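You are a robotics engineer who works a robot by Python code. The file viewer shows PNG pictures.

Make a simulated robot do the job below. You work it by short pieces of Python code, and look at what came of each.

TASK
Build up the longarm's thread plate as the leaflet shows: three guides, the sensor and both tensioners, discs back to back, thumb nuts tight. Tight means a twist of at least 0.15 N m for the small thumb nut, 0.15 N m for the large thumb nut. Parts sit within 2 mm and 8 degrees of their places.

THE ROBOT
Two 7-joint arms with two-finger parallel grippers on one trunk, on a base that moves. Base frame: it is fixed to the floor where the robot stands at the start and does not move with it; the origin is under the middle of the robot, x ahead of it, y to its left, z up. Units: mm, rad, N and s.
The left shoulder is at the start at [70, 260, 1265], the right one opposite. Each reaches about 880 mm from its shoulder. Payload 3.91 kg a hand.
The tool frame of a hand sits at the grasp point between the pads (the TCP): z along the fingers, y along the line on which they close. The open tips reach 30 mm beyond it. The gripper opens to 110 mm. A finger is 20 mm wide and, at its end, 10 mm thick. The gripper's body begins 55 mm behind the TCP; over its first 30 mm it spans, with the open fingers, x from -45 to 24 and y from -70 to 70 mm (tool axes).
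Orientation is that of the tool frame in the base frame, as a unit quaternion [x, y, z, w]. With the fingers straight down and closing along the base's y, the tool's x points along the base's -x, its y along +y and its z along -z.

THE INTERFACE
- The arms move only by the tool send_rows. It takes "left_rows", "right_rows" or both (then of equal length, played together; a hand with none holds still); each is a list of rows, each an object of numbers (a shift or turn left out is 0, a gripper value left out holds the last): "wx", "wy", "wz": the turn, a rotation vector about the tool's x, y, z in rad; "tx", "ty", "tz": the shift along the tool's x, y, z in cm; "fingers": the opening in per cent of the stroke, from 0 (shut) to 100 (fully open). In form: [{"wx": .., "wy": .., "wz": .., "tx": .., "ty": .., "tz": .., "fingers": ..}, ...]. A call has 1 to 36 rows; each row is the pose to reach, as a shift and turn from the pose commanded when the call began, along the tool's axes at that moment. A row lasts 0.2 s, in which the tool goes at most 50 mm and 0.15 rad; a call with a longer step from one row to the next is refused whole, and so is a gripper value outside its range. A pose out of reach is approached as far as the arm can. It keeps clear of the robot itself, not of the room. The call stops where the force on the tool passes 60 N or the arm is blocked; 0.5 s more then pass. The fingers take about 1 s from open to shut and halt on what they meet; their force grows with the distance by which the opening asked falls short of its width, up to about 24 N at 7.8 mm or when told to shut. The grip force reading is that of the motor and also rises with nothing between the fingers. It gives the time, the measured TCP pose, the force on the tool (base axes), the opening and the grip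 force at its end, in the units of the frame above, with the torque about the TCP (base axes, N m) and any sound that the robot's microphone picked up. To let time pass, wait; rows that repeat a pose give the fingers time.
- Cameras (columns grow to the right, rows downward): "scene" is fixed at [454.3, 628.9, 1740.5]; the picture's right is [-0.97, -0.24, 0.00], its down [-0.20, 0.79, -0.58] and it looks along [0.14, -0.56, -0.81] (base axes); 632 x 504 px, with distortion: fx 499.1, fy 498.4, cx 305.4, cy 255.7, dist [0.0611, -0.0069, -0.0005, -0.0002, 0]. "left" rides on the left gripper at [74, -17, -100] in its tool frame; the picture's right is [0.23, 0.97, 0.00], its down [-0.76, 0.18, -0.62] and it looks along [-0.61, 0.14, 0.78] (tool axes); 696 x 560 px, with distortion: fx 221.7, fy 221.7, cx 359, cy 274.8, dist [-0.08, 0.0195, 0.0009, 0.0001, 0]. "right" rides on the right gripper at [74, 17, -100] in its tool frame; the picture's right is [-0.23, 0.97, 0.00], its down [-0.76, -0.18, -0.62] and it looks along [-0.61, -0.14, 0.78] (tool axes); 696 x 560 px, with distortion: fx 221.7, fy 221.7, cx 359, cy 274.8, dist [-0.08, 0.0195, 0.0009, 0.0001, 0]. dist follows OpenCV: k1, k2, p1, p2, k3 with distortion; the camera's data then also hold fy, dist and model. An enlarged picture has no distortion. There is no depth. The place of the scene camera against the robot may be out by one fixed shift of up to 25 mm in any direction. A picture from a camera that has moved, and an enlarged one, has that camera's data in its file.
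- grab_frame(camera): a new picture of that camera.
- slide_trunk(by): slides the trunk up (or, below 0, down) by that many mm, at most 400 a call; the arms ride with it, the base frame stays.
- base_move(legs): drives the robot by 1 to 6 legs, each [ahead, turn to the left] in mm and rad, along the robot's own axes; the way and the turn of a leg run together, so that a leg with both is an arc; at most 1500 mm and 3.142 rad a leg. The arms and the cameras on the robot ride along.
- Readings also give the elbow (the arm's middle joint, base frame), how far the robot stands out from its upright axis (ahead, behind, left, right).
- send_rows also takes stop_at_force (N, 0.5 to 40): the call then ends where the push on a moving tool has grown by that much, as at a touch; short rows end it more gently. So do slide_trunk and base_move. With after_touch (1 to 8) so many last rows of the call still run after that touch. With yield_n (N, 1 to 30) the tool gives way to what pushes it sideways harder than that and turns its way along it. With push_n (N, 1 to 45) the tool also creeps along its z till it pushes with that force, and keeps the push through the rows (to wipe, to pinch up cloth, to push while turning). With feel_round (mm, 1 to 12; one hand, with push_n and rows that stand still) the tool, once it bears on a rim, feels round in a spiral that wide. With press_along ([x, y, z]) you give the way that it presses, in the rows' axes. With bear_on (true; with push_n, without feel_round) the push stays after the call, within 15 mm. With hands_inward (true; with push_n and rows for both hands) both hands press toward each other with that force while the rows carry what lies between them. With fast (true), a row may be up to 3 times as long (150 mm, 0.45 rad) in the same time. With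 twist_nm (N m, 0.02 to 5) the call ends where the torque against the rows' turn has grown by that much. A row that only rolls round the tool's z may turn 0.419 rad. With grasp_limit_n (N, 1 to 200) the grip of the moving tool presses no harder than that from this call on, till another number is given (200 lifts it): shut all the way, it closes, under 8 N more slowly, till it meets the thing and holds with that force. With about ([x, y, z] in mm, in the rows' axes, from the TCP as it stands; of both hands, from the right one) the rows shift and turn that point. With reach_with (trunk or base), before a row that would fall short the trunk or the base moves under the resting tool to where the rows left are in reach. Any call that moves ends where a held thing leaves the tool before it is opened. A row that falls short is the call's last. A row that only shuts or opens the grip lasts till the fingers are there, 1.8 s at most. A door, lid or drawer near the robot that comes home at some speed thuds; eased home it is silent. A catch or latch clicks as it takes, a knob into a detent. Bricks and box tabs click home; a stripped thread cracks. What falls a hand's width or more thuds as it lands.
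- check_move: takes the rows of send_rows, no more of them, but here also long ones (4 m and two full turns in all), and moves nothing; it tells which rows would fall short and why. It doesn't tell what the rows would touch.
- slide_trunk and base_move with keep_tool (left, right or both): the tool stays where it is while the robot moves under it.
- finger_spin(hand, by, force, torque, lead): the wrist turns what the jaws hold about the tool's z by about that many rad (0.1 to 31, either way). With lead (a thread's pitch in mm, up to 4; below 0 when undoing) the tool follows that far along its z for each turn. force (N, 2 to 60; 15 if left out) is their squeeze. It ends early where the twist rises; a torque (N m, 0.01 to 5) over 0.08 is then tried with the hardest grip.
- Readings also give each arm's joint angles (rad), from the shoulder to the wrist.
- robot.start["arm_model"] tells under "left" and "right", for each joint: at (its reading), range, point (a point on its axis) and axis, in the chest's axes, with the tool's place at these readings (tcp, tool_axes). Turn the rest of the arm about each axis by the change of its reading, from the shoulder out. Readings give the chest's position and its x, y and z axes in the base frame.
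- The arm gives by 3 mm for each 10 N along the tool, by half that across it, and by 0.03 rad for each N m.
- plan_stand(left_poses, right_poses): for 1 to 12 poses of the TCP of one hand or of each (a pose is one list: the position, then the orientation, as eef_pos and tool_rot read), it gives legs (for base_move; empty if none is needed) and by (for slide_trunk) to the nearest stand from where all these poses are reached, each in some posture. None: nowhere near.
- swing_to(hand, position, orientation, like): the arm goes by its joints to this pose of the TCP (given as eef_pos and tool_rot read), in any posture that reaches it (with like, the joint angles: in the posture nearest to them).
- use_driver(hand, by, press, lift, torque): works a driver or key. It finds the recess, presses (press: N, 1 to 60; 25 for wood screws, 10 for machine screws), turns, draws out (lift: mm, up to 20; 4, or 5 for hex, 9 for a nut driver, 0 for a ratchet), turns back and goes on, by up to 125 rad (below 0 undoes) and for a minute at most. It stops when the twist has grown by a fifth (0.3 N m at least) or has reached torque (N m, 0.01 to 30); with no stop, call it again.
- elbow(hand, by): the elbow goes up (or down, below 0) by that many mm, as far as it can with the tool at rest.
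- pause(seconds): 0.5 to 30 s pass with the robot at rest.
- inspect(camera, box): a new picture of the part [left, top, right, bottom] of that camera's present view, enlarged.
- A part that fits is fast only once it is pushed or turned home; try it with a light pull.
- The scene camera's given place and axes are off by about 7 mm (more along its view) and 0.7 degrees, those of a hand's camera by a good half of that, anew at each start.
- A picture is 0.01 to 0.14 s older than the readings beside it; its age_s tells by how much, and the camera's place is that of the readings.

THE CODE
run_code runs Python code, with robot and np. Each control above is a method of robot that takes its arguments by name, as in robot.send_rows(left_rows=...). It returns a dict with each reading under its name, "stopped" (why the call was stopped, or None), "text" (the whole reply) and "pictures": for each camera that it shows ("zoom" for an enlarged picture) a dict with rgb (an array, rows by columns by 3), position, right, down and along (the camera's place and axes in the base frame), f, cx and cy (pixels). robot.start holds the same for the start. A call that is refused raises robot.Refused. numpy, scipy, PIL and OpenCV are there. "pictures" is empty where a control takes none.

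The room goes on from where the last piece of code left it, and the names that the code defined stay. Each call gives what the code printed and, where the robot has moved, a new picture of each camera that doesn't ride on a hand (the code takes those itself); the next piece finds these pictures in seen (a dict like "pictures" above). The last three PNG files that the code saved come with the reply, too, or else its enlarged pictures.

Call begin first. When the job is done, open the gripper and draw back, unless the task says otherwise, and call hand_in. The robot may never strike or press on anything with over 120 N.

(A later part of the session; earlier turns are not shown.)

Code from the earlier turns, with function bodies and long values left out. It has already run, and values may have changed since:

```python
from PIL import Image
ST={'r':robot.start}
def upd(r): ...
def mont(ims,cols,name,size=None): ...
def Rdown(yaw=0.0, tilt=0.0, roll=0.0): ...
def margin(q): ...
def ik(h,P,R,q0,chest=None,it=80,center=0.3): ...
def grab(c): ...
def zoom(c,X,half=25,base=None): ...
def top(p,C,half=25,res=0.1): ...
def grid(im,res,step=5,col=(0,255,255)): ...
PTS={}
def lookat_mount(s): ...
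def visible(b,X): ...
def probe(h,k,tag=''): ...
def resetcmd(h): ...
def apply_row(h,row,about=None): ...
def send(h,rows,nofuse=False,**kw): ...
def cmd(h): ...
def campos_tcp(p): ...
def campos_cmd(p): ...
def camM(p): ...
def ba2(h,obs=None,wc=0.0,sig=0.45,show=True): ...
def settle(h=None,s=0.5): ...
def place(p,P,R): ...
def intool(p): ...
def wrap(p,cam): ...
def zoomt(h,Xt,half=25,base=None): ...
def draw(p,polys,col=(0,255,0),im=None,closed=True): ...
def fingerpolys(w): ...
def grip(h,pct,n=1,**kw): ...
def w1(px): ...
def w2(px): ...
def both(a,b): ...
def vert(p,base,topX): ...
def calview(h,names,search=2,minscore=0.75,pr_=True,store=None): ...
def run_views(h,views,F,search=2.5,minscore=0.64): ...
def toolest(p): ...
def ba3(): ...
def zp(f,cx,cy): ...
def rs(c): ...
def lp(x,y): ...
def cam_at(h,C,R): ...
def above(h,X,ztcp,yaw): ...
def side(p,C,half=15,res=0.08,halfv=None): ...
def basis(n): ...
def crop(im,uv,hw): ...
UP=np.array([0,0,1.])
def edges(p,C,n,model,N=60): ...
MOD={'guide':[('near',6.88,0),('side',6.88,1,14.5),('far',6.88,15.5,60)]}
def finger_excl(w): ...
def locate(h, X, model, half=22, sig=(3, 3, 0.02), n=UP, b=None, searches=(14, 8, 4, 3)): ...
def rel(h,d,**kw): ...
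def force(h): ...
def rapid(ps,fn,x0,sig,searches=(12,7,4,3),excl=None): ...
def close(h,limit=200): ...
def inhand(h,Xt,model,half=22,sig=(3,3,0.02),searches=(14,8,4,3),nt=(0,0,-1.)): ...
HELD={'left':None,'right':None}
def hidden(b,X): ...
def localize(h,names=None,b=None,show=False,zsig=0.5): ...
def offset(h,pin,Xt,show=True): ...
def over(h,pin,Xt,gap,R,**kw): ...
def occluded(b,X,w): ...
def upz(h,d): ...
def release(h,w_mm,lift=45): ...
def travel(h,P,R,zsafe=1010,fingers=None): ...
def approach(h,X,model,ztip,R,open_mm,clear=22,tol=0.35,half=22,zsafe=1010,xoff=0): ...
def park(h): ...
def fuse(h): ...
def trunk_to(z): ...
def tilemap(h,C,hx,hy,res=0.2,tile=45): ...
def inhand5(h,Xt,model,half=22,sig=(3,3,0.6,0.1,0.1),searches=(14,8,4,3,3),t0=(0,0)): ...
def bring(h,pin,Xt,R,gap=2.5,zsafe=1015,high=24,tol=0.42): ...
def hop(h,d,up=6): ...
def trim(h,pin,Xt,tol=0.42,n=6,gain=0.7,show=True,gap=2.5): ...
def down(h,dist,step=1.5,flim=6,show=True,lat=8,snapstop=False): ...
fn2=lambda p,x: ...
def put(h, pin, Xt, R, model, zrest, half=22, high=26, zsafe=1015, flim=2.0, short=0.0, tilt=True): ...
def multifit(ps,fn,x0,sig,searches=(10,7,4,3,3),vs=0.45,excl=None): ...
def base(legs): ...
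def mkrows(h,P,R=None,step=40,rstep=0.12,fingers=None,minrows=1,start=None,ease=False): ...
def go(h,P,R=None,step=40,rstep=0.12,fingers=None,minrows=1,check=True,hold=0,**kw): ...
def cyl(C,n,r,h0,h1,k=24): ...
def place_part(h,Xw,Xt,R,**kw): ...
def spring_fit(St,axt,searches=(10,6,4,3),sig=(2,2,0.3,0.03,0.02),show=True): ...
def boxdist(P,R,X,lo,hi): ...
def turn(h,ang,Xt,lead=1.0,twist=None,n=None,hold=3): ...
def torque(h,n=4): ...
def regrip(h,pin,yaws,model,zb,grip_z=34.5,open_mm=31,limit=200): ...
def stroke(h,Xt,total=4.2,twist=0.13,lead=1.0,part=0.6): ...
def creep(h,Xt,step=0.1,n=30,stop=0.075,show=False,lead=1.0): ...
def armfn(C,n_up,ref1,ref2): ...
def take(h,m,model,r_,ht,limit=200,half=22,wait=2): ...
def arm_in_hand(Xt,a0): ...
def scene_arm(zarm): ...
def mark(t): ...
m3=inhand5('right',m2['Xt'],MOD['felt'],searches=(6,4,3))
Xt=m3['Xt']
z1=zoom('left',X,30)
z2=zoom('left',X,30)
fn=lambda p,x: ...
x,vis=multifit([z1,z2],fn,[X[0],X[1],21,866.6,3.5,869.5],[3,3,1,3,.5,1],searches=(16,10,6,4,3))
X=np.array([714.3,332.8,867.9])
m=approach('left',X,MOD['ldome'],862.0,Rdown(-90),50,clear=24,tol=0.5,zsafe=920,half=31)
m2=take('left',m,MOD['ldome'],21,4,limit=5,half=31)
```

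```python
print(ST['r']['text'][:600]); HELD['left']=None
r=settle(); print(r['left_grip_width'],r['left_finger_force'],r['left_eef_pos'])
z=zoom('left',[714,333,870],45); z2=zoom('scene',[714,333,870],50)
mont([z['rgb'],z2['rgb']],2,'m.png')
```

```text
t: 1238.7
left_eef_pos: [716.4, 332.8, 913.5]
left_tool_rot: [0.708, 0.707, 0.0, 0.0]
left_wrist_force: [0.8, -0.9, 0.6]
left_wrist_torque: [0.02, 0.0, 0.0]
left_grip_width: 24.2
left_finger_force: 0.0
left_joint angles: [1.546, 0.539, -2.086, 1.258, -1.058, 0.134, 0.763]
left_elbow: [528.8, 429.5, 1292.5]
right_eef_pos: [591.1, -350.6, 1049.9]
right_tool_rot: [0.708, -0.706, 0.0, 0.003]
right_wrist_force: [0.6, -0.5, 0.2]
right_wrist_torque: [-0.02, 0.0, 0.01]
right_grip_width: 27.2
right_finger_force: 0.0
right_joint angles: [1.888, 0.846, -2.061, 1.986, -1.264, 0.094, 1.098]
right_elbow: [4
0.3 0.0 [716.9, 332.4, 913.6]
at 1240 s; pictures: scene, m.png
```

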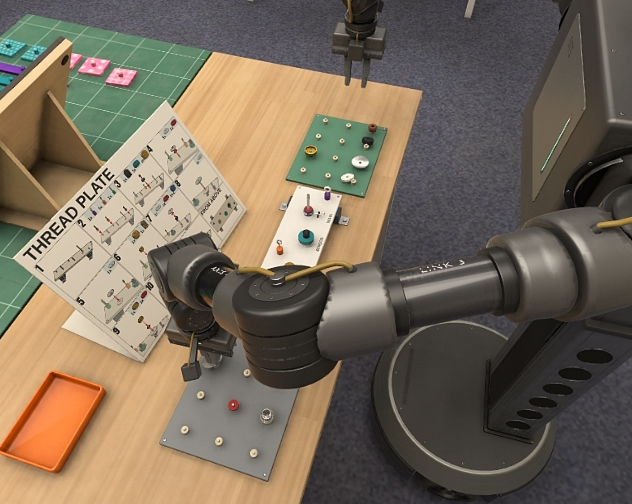

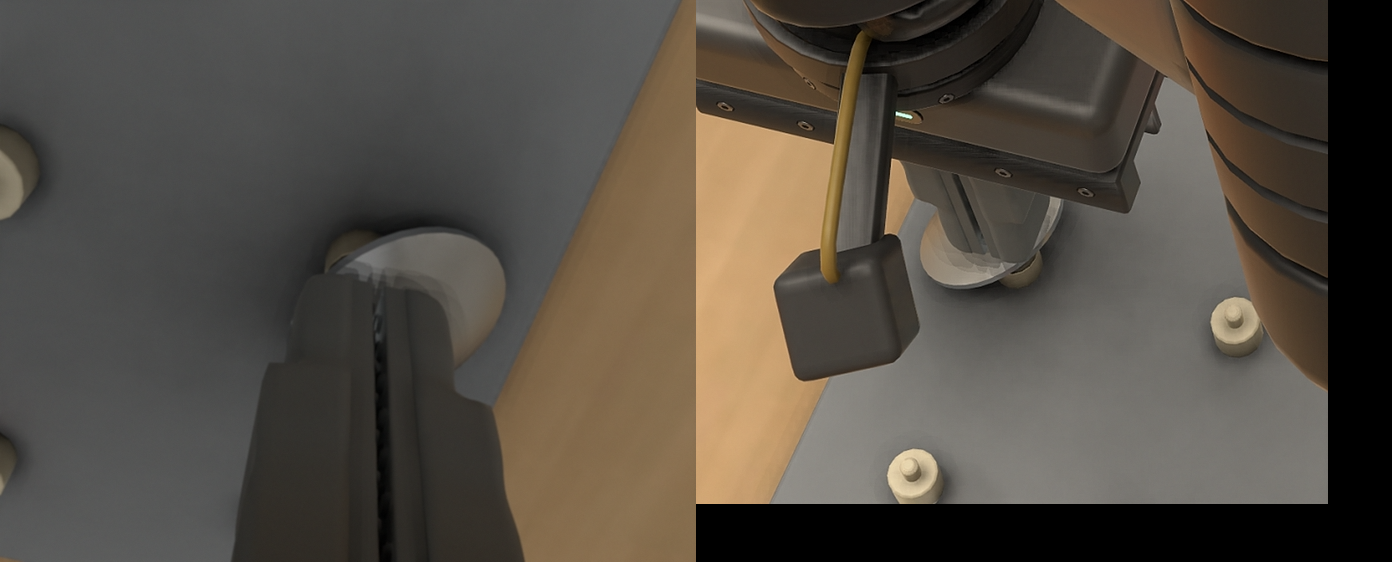

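```python
resetcmd('left'); rel('left',[0,0,40],step=8); grip('left',100)
X=np.array([722,328,866.])
go('left',cam_at('left',[X[0],X[1],1055],Rdown(-90)),Rdown(-90),hold=1); settle(); z1=zoom('left',X,34)
go('left',[X[0]-10,X[1]+50,935],Rdown(-90,-32),hold=1); settle(); z2=zoom('left',X,34)
z3=zoom('scene',X,34)
mont([grid(top(z1,X,32,0.11),0.11,5),z2['rgb'][::-1,::-1],z3['rgb']],3,'m.png',(640,560))
```

```text
at 1247 s; pictures: scene, m.png
```

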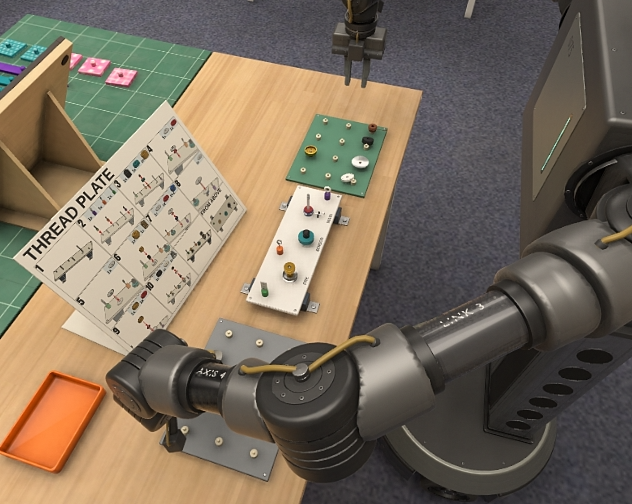

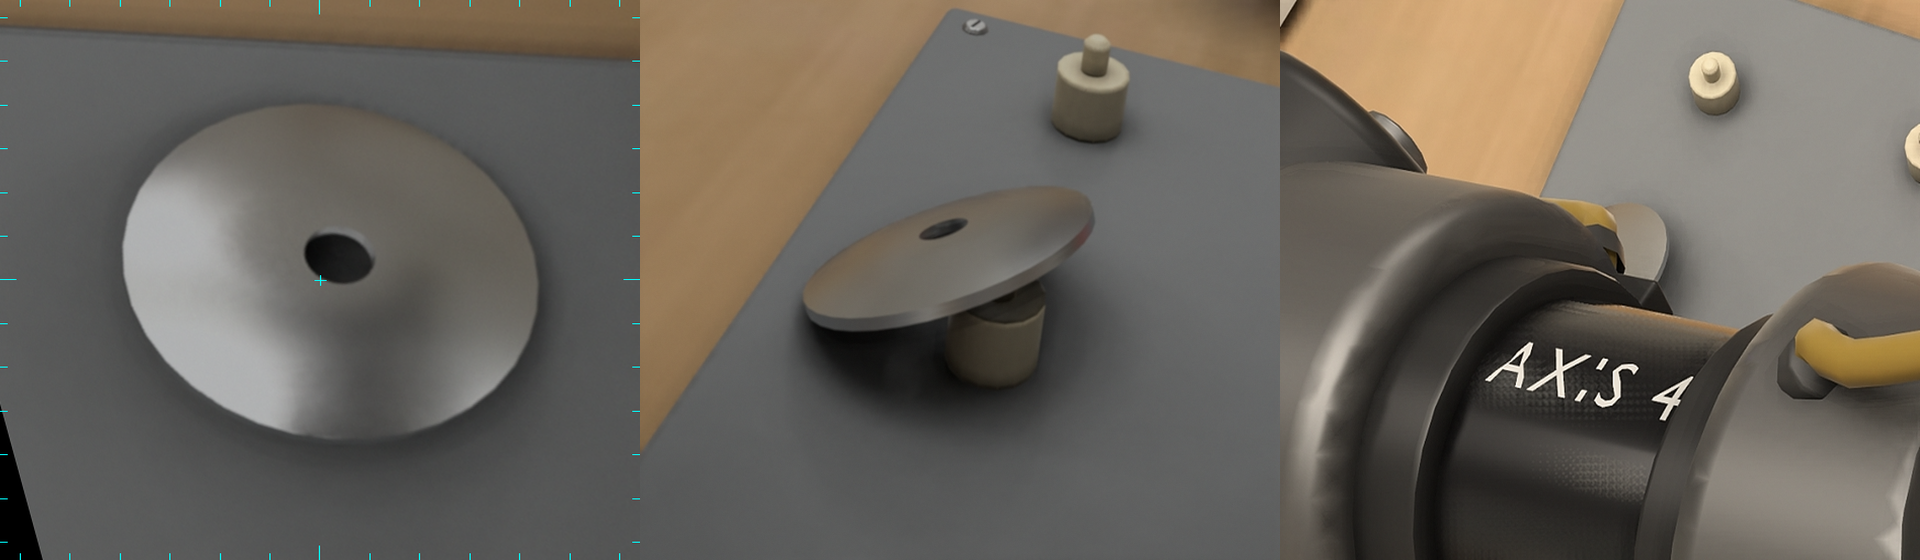

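```python
def nvec(a,b): 
    n=np.array([a,b,1.]); return n/np.linalg.norm(n)
fn=lambda p,x: edges(p,x[:3],nvec(x[3],x[4]),[('all',21.0,-0.85),('all',3.52,1.55)])
x,vis=multifit([z1],fn,[722.8,327,868.5,0.45,-0.25],[3,3,0.5,0.3,0.3],searches=(24,16,10,6,4,3),vs=0.01)
x,vis=multifit([z1,z2],fn,x,[3,3,3,0.1,0.1],searches=(24,16,10,6,4,3))
XD=x[:3]; nD=nvec(x[3],x[4]); print(XD,nD,np.degrees(np.arccos(nD[2])),np.degrees(np.arctan2(nD[1],nD[0])),'lowest',XD[2]-2.45*nD[2]-21*np.hypot(*nD[:2]))
mont(vis,2,'m.png')
```

```text
[724.1  326.37 868.64   0.47  -0.23] [0.98] offs [ 0. -0.  0.]
[724.3  326.37 868.79   0.47  -0.22] [0.95 1.  ] offs [-0.18 -0.01 -0.12  0.19  0.01  0.12]
[724.3  326.37 868.79] [ 0.41 -0.2   0.89] 27.360429447866203 -25.492834904452707 lowest 856.9586934538726
at 1247 s; pictures: m.png
```

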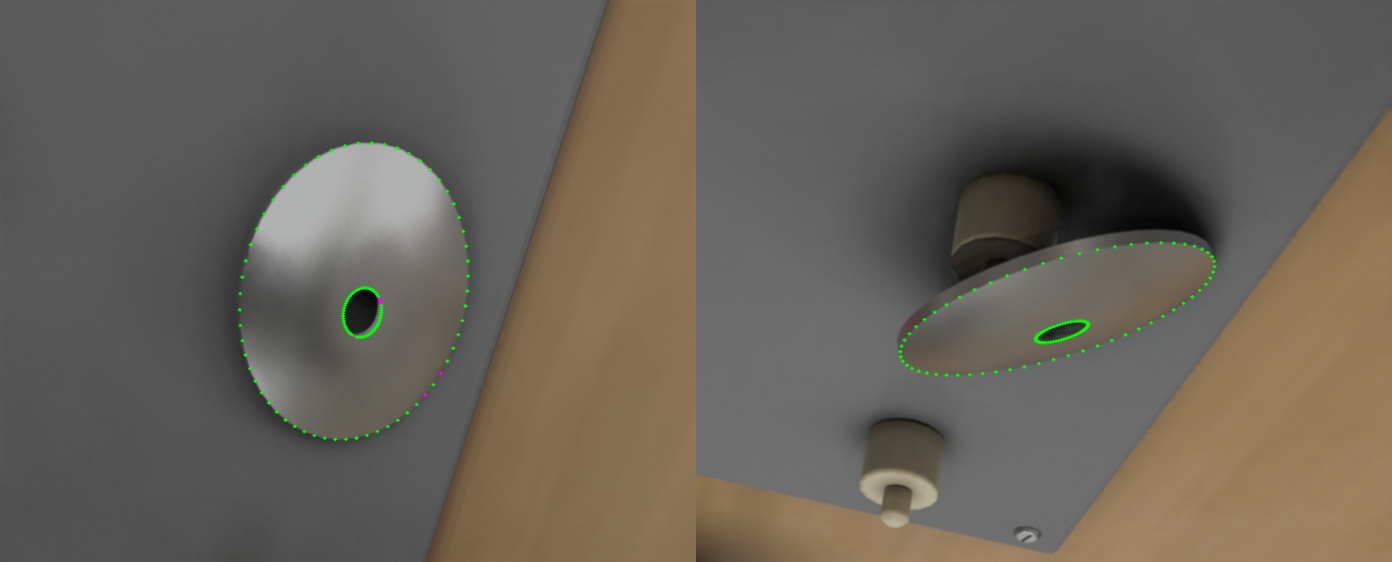

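```python
def locate5(h,X,n,model,half=31,sig=(2,2,0.5,0.05,0.05),searches=(14,8,5,3,3),b=None):
    b=grab(h) if b is None else b; z=zoom(h,X,half,b)
    x,g,vis=rapid(z,lambda p,x: edges(p,x[:3],nvec(x[3],x[4]),model),np.r_[X,n[0]/n[2],n[1]/n[2]],sig,searches,excl=finger_excl(ST['r'][h+'_grip_width']))
    n2=nvec(x[3],x[4]); m=dict(X=x[:3],n=n2,Xt=b['R'].inv().apply(x[:3]-b['P']),nt=b['R'].inv().apply(n2),g=g[0],vis=vis[0],z=z,b=b)
    print('  seen',m['X'],n2,'tool',m['Xt'],m['nt'],g); return m
MD=MOD['ldome'][:2]
RD=Rdown(-205.5); Crim=XD-1.65*nD
go('left',[715,340,975],Rdown(-120),fingers=51/1.1); go('left',[Crim[0],Crim[1],935],RD); settle()
m=locate5('left',XD,nD,MD); c=m['Xt']-1.65*m['nt']; d=RD.apply([c[0],c[1],0]); rel('left',[d[0],d[1],0])
P,_=cmd('left'); r=go('left',[P[0],P[1],Crim[2]-6+30],RD,step=8,stop_at_force=3,check=False); settle()
m=locate5('left',m['X'],m['n'],MD); c=m['Xt']-1.65*m['nt']; print(c)
if abs(c[1])>0.5:
    d=RD.apply([c[0],c[1],0]); hop('left',[d[0]*.8,d[1]*.8,0],up=3); m=locate5('left',m['X'],m['n'],MD); c=m['Xt']-1.65*m['nt']; print(c)
close('left',3); settle(s=3); print(ST['r']['left_grip_width'],ST['r']['left_finger_force'])
m1=locate5('left',m['X'],m['n'],MD,sig=(2,2,0.5,0.1,0.1))
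mont([m['vis'],m1['vis']],2,'m.png')
```

```text
seen [723.79 325.87 869.27] [ 0.41 -0.19  0.89] tool [ 1.26  0.13 66.58] [ 0.46 -0.01 -0.89] [0.99]
  seen [723.87 326.36 869.43] [ 0.41 -0.19  0.89] tool [ 0.67  0.55 22.15] [ 0.45 -0.01 -0.89] [1.]
[-0.08  0.56 23.62]
  seen [724.05 326.56 869.34] [ 0.41 -0.19  0.89] tool [ 0.52 -0.56 22.19] [ 0.45 -0.01 -0.89] [0.99]
[-0.23 -0.55 23.66]
  closed: width 38.7 force 2.4 F [-0.26  0.32  1.02]
38.7 3.1
  seen [724.49 326.15 869.24] [ 0.41 -0.19  0.89] tool [ 0.86 -0.16 22.11] [ 0.45 -0.01 -0.89] [0.97]
at 1264 s; pictures: scene, m.png
```

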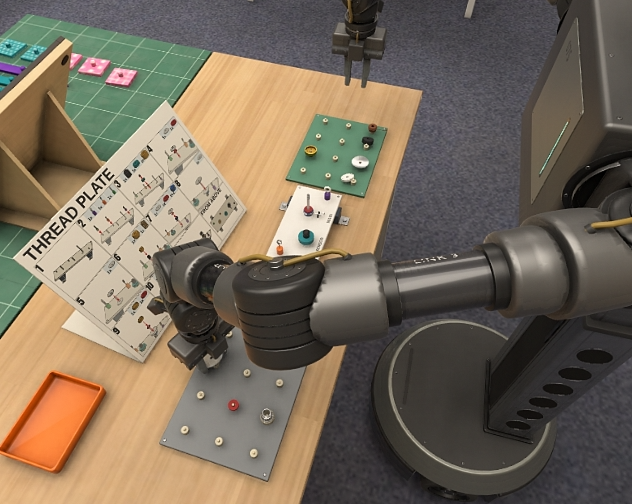

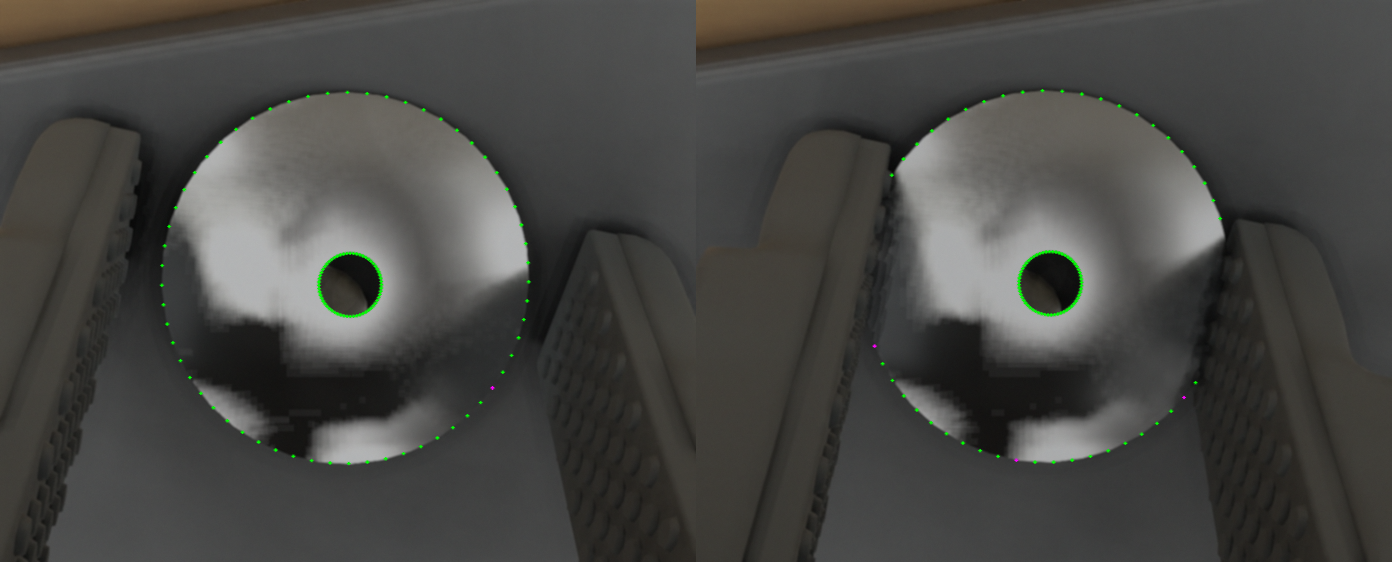

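```python
Xt=m1['Xt']; nt=m1['nt']; HELD['left']=(Xt+[0,0,10],22,20)
rel('left',[0,0,6],step=2); settle(s=2); rel('left',[0,0,14],step=4); settle(s=2); print(ST['r']['left_grip_width'])
m3=inhand5('left',Xt,MD,half=31,t0=(nt[0]/-nt[2],nt[1]/-nt[2]),searches=(8,5,3,3)); Xt=m3['Xt']; nt=m3['n']
tl=np.degrees(np.arctan2(nt[0],-nt[2])); print(tl)
qL=np.array(ST['r']['left_joint angles'])
for yaw in[-183.6,-200,-220]:
    Rp=Rdown(yaw,tl)
    for zz in(903,985):
        q,e,el=ik('left',np.r_[PTS['main'][0][:2],zz]-Rp.apply(Xt),Rp,qL,[121,0,1310]); print(yaw,zz,q,round(e,1),round(margin(q),2))
Image.fromarray(m3['vis']).save('m.png')
```

```text
38.7
  in hand [ 0.81 -0.19 22.24] tilt deg [27.18 -0.4 ] [0.99]
27.178289950715744
-183.6 903 [ 1.45 -0.17 -1.95  1.56 -1.26 -0.59  0.12] 0.0 0.21
-183.6 985 [ 1.72 -0.2  -2.    1.72 -1.23 -0.38  0.29] 0.0 0.2
-200 903 [ 1.38 -0.03 -1.84  1.64 -1.17 -0.67 -0.32] 0.0 0.29
-200 985 [ 1.66 -0.07 -1.92  1.79 -1.16 -0.46 -0.09] 0.0 0.3
-220 903 [ 1.28  0.12 -1.7   1.68 -1.06 -0.64 -0.89] 0.0 0.4
-220 985 [ 1.57  0.08 -1.8   1.81 -1.08 -0.46 -0.61] 0.0 0.39
at 1270 s; pictures: scene, m.png
```

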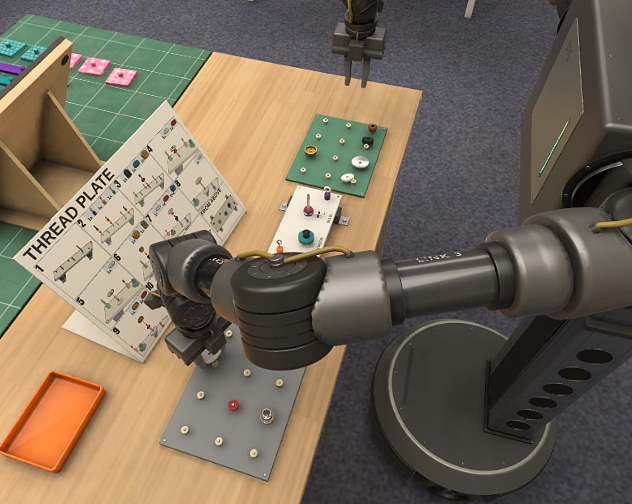

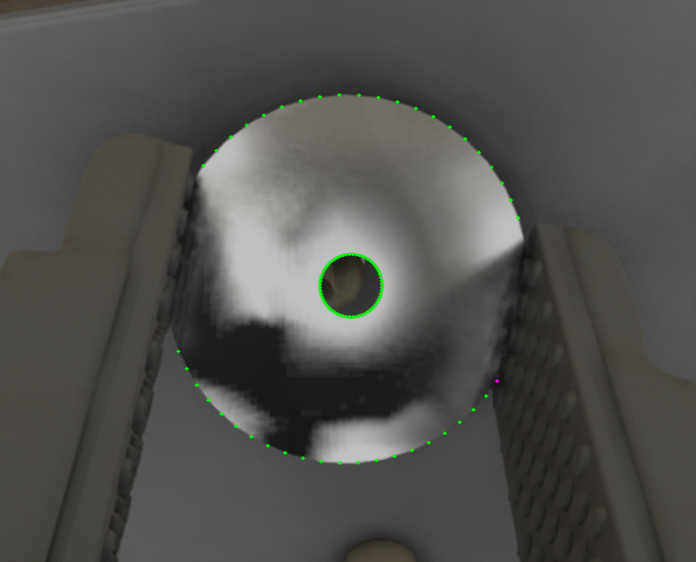

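```python
RP=Rdown(-190,tl); print(RP.apply(nt))
place_part('left',[700,320,915],Xt,RP,step=8,rstep=0.05); settle()
place_part('left',[650,250,965],Xt,RP,step=12); place_part('left',[632,60,968],Xt,RP,step=12)
place_part('left',PTS['main'][0]+[0,0,17],Xt,RP,step=12); settle(); print(ST['r']['left_grip_width'],ST['r']['left_joint angles'])
m3=inhand5('left',Xt,MD,half=31,t0=(nt[0]/-nt[2],nt[1]/-nt[2]),searches=(8,5,3,3)); Xt=m3['Xt']
e,L=offset('left','main',Xt)
rel('left',[e[0],e[1],e[2]+4],step=5); settle(); e,L=trim('left','main',Xt,gap=3.5)
z=place(zoomt('left',Xt,20),L['P'],L['R']); im=draw(z,cyl(PTS['main'][0],UP,2,0,0))
mont([m3['vis'],im],2,'m.png')
```

```text
[0.   0.01 1.  ]
38.7 [1.637, -0.136, -1.946, 1.728, -1.237, -0.469, 0.122]
  in hand [ 0.81 -0.5  22.29] tilt deg [31.57 -0.77] [0.82]
  loc ['s1', 's3'] shift [-0.4   0.32  0.06  0.11  0.08  0.04] res [0.11 0.21]
  pin top - part bottom [  0.15  -0.36 -17.08]
  trim [ 0.19  0.13 -4.08] ['s1', 's3']
at 1289 s; pictures: scene, m.png
```

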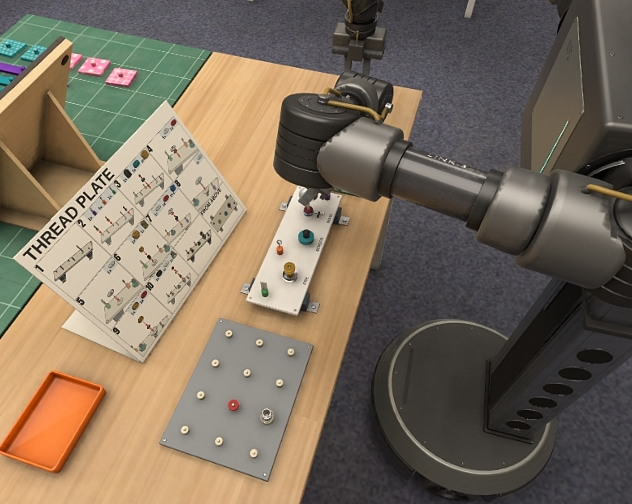

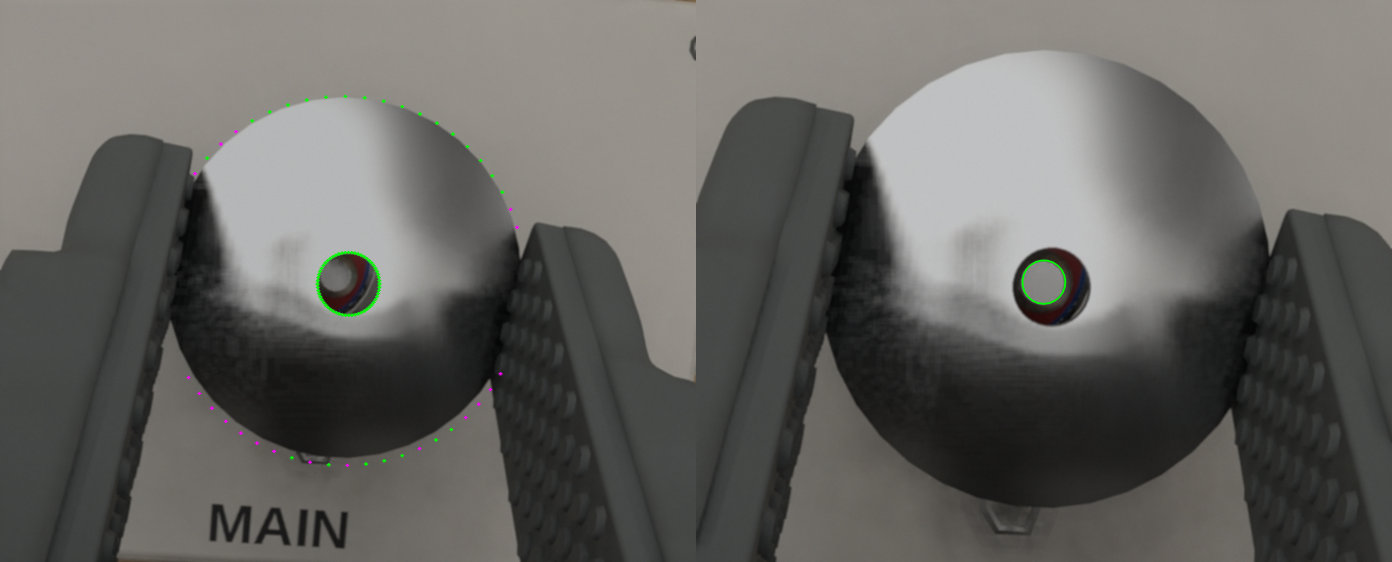

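```python
best=None
for t0 in [0.3,0.5,0.8]:
    m=inhand5('left',Xt+[0,0,1],MD,half=31,t0=(t0,0),sig=(3,3,3,0.3,0.2),searches=(14,10,6,4,3))
    if best is None or m['g']>best['g']: best=m
e,L=offset('left','main',best['Xt']); print('normal in world',L['R'].apply(best['n']))
Image.fromarray(best['vis']).save('m.png')
```

```text
in hand [-0.77 -0.06 25.28] tilt deg [27.32  0.13] [1.]
  in hand [-0.79 -0.06 25.31] tilt deg [27.25  0.19] [1.]
  in hand [ 0.68 -0.39 22.53] tilt deg [31.36 -0.8 ] [0.82]
  loc ['s1', 's3'] shift [-0.28  0.75  0.12  0.28  0.04 -0.09] res [0.32 0.41]
  pin top - part bottom [ 0.29  0.55 -0.7 ]
normal in world [-0. -0.  1.]
at 1289 s; pictures: m.png
```

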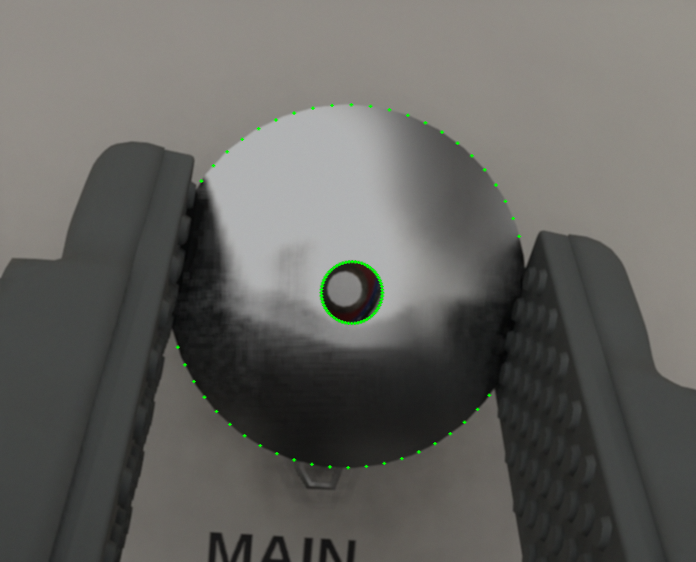

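```python
Xt=best['Xt']; nt=best['n']
rel('left',[0.2,0.45,0])
o=down('left',5.5,step=1.1,flim=1.5,lat=3)
m=inhand5('left',Xt,MD,half=31,t0=(0.515,0),sig=(3,3,3,0.3,0.2),searches=(14,10,6,4,3)); e,L=offset('left','main',m['Xt'])
if o[-1][1][2]<1.5 and e[2]>3:
    o=down('left',951.3-e[2]-907,step=3,flim=1.5,lat=3.5)
    if o[-1][1][2]<1.5: o=down('left',6,step=1,flim=1.5,lat=3.5)
m=inhand5('left',m['Xt'],MD[:1],half=31,t0=(0.515,0),sig=(3,3,3,0.3,0.2),searches=(14,10,6,4,3)); e,L=offset('left','main',m['Xt']); print('disc at',951.3-e[2])
Image.fromarray(m['vis']).save('m.png')
```

```text
z 969.1 read 969.2 [-0.04 -0.18 -0.51] 38.7
  in hand [-0.83 -0.08 25.36] tilt deg [26.92  0.18] [0.99]
  loc ['s1', 's3'] shift [ 0.25 -0.09 -0.12 -0.02 -0.04 -0.23] res [0.24 0.55]
  pin top - part bottom [-0.47 -0.01  5.23]
   z 930.1 read 929.2 [-0.07  0.32 -0.11] 38.7
   z 925.1 read 926.7 [ 0.25 -0.49  2.32] 38.7
  in hand [-0.71 -0.16 25.18] tilt deg [28.04 -0.71] [0.98]
  loc ['main', 's1'] shift [ 0.5  -0.02  0.14 -0.03 -0.1   0.05] res [0.05 0.27]
  pin top - part bottom [-0.43  0.23 48.21]
disc at 903.0941853918324
at 1311 s; pictures: scene, m.png
```

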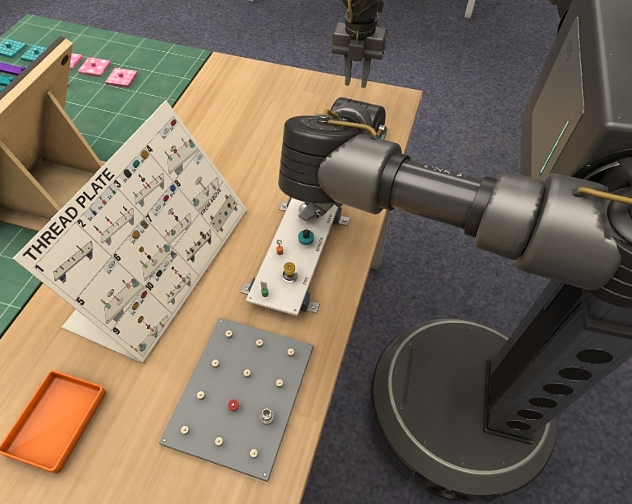

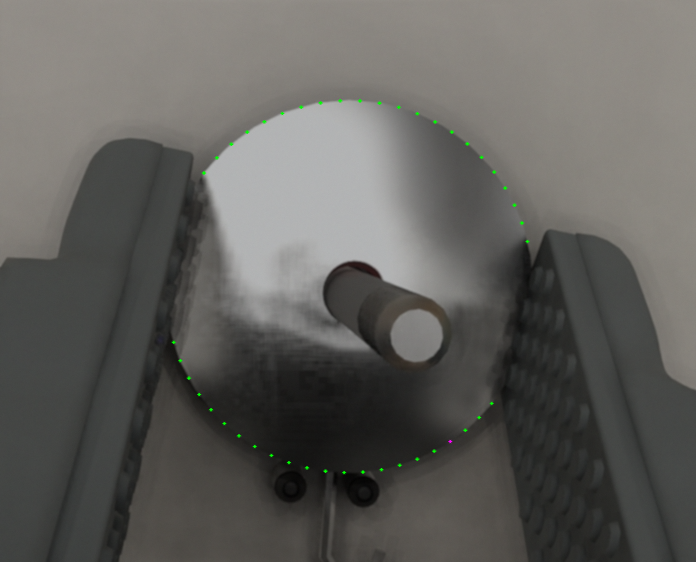

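```python
upz('left',0.8); release('left',50,80); go('left',[620,200,1020],Rdown(-140)); park('left')
MOD['ldish']=[('all',21.0,4.0),('all',3.52,1.6)]
X=np.array([549.6,-253.2,868.1])
m=approach('right',X,MOD['ldish'],863.5,Rdown(108.9),51,clear=24,tol=0.5,zsafe=1000,half=31)
def squeeze(h,w):
    r=send(h,[dict(fingers=float(w/1.1))],nofuse=True,grasp_limit_n=200); r=settle(s=1); print('  width',r[h+'_grip_width'],'force',r[h+'_finger_force'],'F',force(h)); return r[h+'_grip_width']
w=squeeze('right',37.5)
m3=inhand5('right',m['Xt'],MOD['ldish'],half=31,searches=(10,6,4,3))
mont([m['vis'],m3['vis']],2,'m.png')
```

```text
z 925.9 read 926.8 [-0.21  0.14  0.64]
  hover [ 550.15 -253.52  868.1 ] [-0.19 -0.46 48.82] 0.96
  low [ 550.1  -253.92  868.1 ] [ 0.52  0.6  26.2 ] 0.89 [ 0.41 -0.01  0.2 ]
  low [ 550.02 -254.09  868.1 ] [ 0.51  0.59 26.26] 0.88 [-0.03  0.12 -0.1 ]
  low [ 549.97 -253.41  868.1 ] [-0.65 -0.43 26.67] 0.88 [-0.16  0.19  0.06]
  low [ 549.85 -254.35  868.1 ] [ 0.49 -0.19 26.07] 0.88 [ 0.57 -0.24  0.17]
  width 38.5 force 2.9 F [-0.13  0.22  0.14]
  in hand [ 0.5   0.07 25.87] tilt deg [ 0.08 -0.42] [0.9]
at 1329 s; pictures: scene, m.png
```

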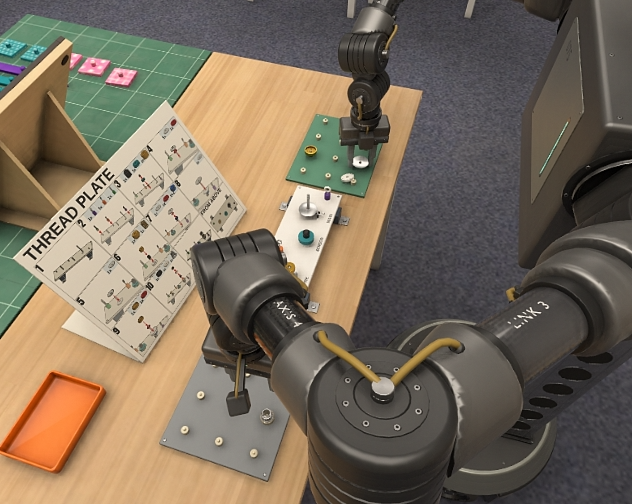

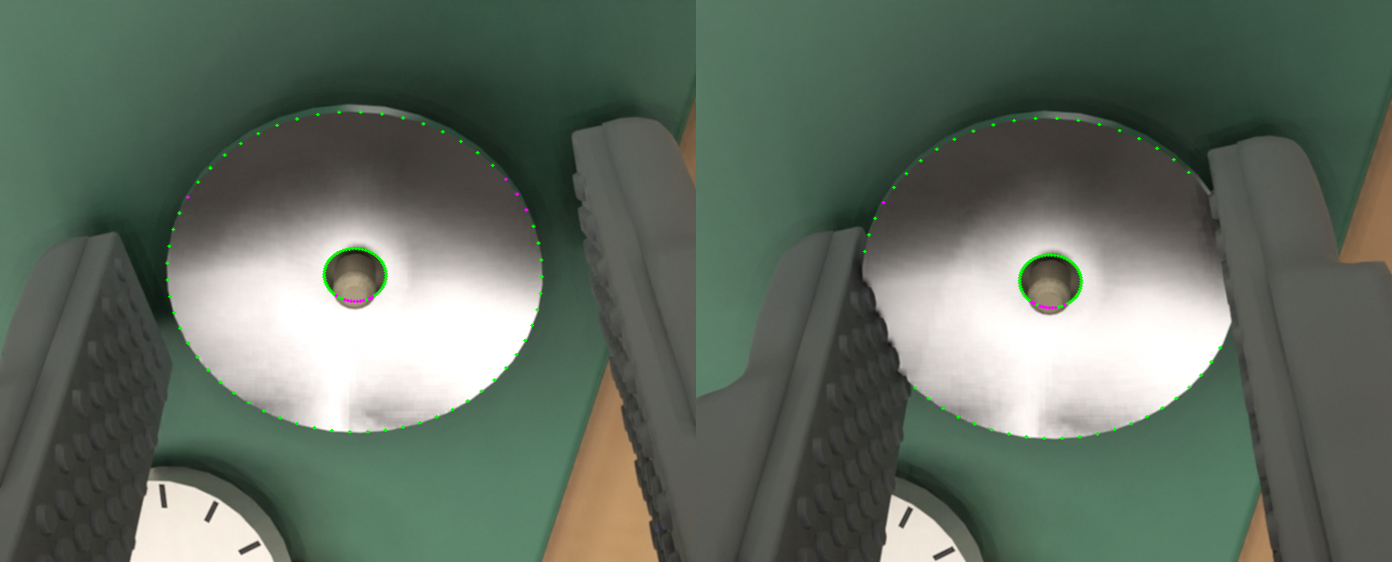

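```python
w=squeeze('right',34.3); Xt=m3['Xt']; HELD['right']=(Xt,21,4)
rel('right',[0,0,3],step=1.5)
for i in range(3):
    settle(s=3); m3=inhand5('right',Xt,MOD['ldish'],half=31,searches=(10,6,4,3),sig=(3,3,2,0.1,0.1)); print(ST['r']['right_grip_width'],ST['r']['right_finger_force'])
rel('right',[0,0,20],step=4); settle(s=2)
m3=inhand5('right',Xt,MOD['ldish'],half=31,searches=(10,6,4,3),sig=(3,3,2,0.1,0.1)); Xt=m3['Xt']
Image.fromarray(m3['vis']).save('m.png')
```

```text
width 38.4 force 11.1 F [-0.15 -0.16  0.11]
  in hand [ 0.59  0.08 25.71] tilt deg [-0.1  -0.46] [0.99]
38.4 11.5
  in hand [ 0.6   0.09 25.7 ] tilt deg [-0.13 -0.42] [0.99]
38.4 11.7
  in hand [ 0.57  0.08 25.74] tilt deg [-0.08 -0.41] [0.99]
38.4 11.5
  in hand [ 0.63  0.09 25.66] tilt deg [-0.16 -0.42] [0.99]
at 1345 s; pictures: scene, m.png
```

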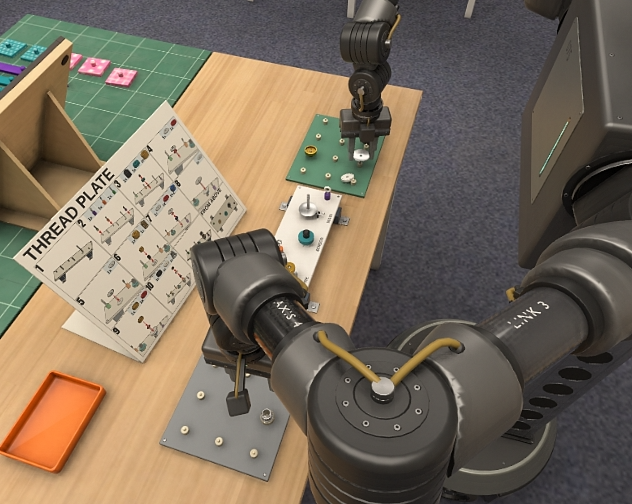

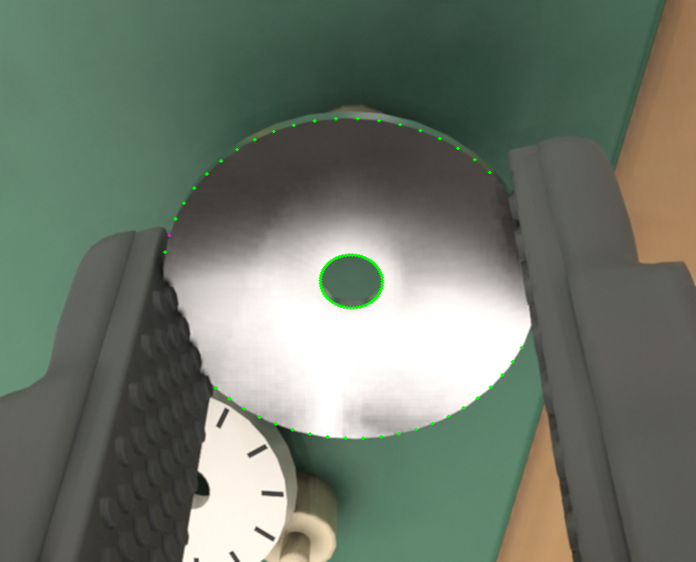

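```python
go('right',[590,-250,940],Rdown(125),step=10); go('right',[620,-180,995],Rdown(160),step=12)
zb=put('right','main',Xt,Rdown(180),MOD['ldish'],905.0,half=31,high=16,zsafe=993,short=3.0)
```

```text
loc ['s1', 's2', 's3', 's4'] shift [-0.37 -0.56 -0.57 -0.35  0.05  0.01] res [0.08 0.17 0.75 0.34]
  pin top - part bottom [  0.49  -0.48 -15.77]
  trim [-0.17  0.11 -2.73] ['s1', 's2', 's3']
  in hand [ 0.62  0.12 25.67] tilt deg [-0.25 -0.42] [0.94]
   z 972.5 read 972.0 [-0.07 -0.2  -0.34] 38.4
   z 936.7 read 936.7 [ 0.32  0.27 -0.55] 38.4
   z 933.7 read 934.5 [-0.19 -0.06 -0.16] 38.4
  part bottom at 908.6952238368353 want 905.0 lateral [-0.05 -0.42]
  in hand [ 0.65  0.09 25.69] tilt deg [-0.41 -0.5 ] [0.77]
at 1373 s; pictures: scene, m.png
```

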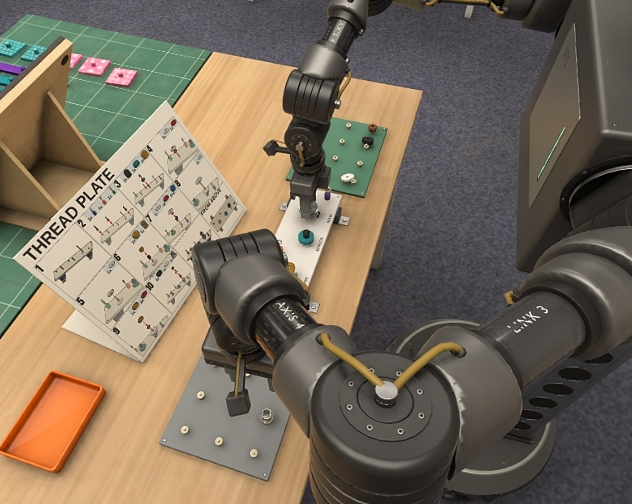

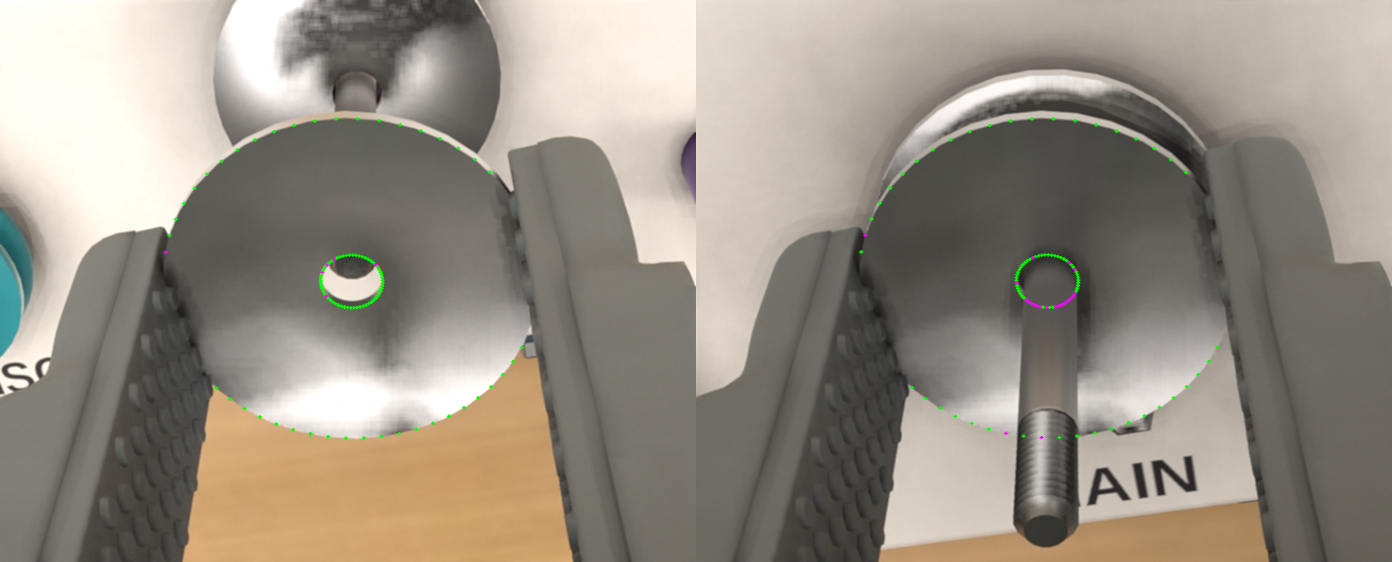

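```python
release('right',50,70); park('right')
def take2(h,m,model,r_,ht,w,half=22,force_n=11):
    w0=squeeze(h,w-1.0)
    w1=squeeze(h,min(w0-force_n/3.0,w-4.1))
    m1=inhand(h,m['Xt'],model,half=half,searches=(10,6,4,3)); print('  gripped',m1['Xt'],m1['g']); HELD[h]=(m1['Xt'],r_,ht)
    r=rel(h,[0,0,10],step=3,stop_at_force=8)
    if r['stopped']: raise RuntimeError('stuck')
    rel(h,[0,0,12],step=5); settle(s=2)
    m2=inhand5(h,m1['Xt'],model,half=half,searches=(8,5,3,3)); print('  lifted',ST['r'][h+'_grip_width']); HELD[h]=(m2['Xt'],r_,ht)
    return m2
X=np.r_[PTS['f1'][0][:2],868.0]
m=approach('left',X,MOD['felt'],865.5,Rdown(-116.07),27,clear=22,tol=0.55,zsafe=1000)
m3=take2('left',m,MOD['felt'],9.5,4,17.4); Xt=m3['Xt']
mont([m['vis'],m3['vis']],2,'m0.png')
go('left',[650,330,970],Rdown(-140),step=14); go('left',[632,80,998],Rdown(-180),step=14)
zb=put('left','main',Xt,Rdown(-180),MOD['felt'],906.8,high=16,zsafe=993,short=4.5)
```

```text
hover [654.95 401.62 868.  ] [ 0.57  0.73 48.9 ] 0.93
  low [654.96 400.92 868.  ] [-1.03 -0.02 27.38] 0.95 [ 0.13 -0.04  0.06]
  low [655.03 401.4  868.  ] [ 0.69 -0.13 26.47] 0.93 [-0.33  0.06 -0.11]
  width 17.3 force 3.2 F [ 0.07 -0.16 -0.1 ]
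  width 17.4 force 11.3 F [ 0.16  0.24 -0.07]
  gripped [ 0.45 -0.15 26.47] 1.0
  in hand [ 0.4  -0.15 26.58] tilt deg [-0.3  0. ] [0.98]
  lifted 17.4
  loc ['s1', 's4'] shift [-0.25  0.23  0.02  0.03  0.05 -0.17] res [0.29 0.31]
  pin top - part bottom [  0.43   0.04 -16.62]
  trim [-0.48 -0.45 -2.66] ['s1', 's4']
  trim [ 0.21  0.48 -2.32] ['s1', 's4']
  trim [ 0.2   0.06 -2.04] ['s1', 's4']
  in hand [ 0.4  -0.17 26.61] tilt deg [-0.45 -0.06] [0.91]
   z 973.4 read 973.0 [-0.16 -0.2  -0.17] 17.4
   z 940.8 read 940.6 [-0.28  0.04  0.23] 17.4
   z 937.8 read 939.0 [-0.01 -0.99  2.87] 17.4
  part bottom at 911.9303828250477 want 906.8 lateral [0.23 0.4 ]
  in hand [ 0.28 -0.09 26.9 ] tilt deg [-0.23 -0.07] [0.82]
at 1428 s; pictures: scene, m0.png, m.png
```

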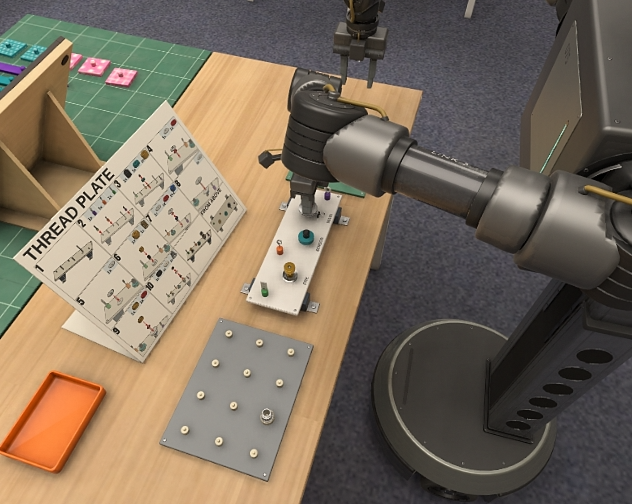

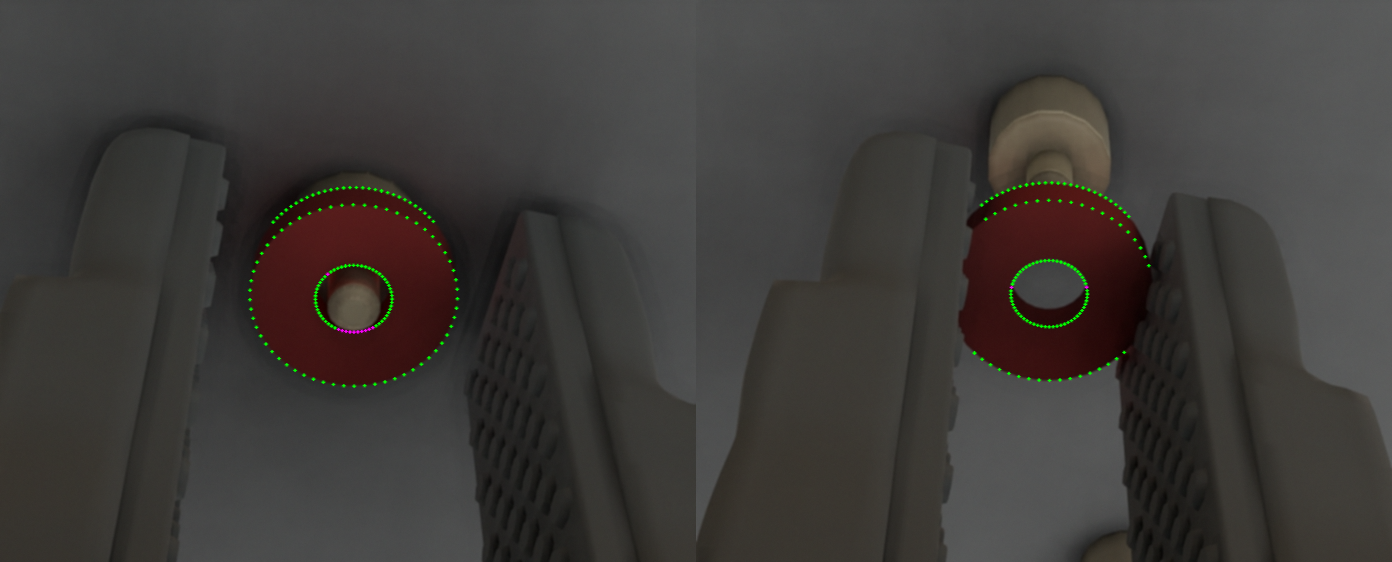

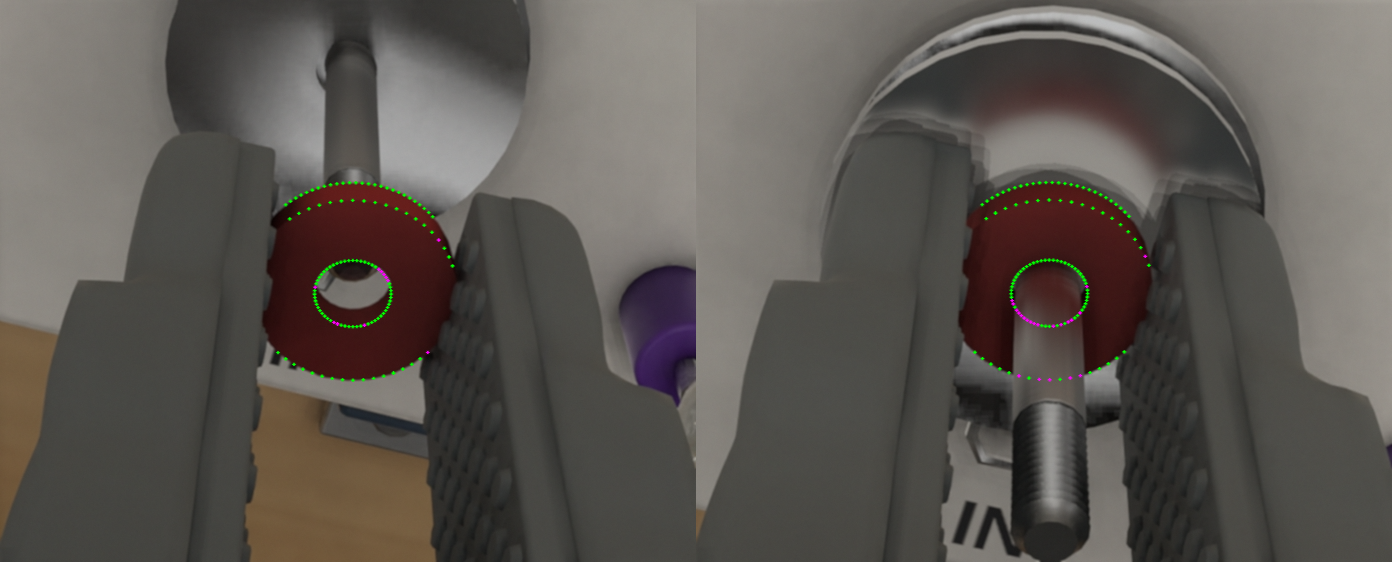

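```python
upz('left',2.5); release('left',26,65); go('left',[620,200,1020],Rdown(-140)); park('left')
X=np.array([677.0,-260.0,868.1])
travel('right',cam_at('right',[X[0],X[1],1070],Rdown(108.9)),Rdown(108.9),zsafe=1000,fingers=40/1.1); settle(); z1=zoom('right',X,24)
go('right',[X[0],X[1],930],Rdown(108.9),hold=1); settle(); z2=zoom('right',X+[0,0,4],24)
fn=lambda p,x: edges(p,[x[0],x[1],868.1],UP,[('all',x[2],x[3]),('all',x[4],x[3]),('all',3.5,x[5]),('near',x[2],0,50)])
x,vis=multifit([z1],fn,[X[0],X[1],15.2,9,13.5,2],[3,3,.5,0.01,.5,0.01],searches=(24,16,9,5,3,3),vs=0.01)
x,vis=multifit([z1,z2],fn,x,[3,3,.5,3,.5,2],searches=(14,9,5,3,3))
mont(vis,2,'m.png')
```

```text
z 940.3 read 940.7 [-0.07 -0.1  -0.13]
[ 678.39 -260.5    15.09    9.     13.49    2.  ] [0.85] offs [ 0. -0.  0.]
[ 678.09 -260.2    15.17    7.97   13.57    1.99] [0.83 0.98] offs [ 0.32 -0.3   0.03 -0.31  0.33  0.58]
at 1442 s; pictures: scene, m.png
```

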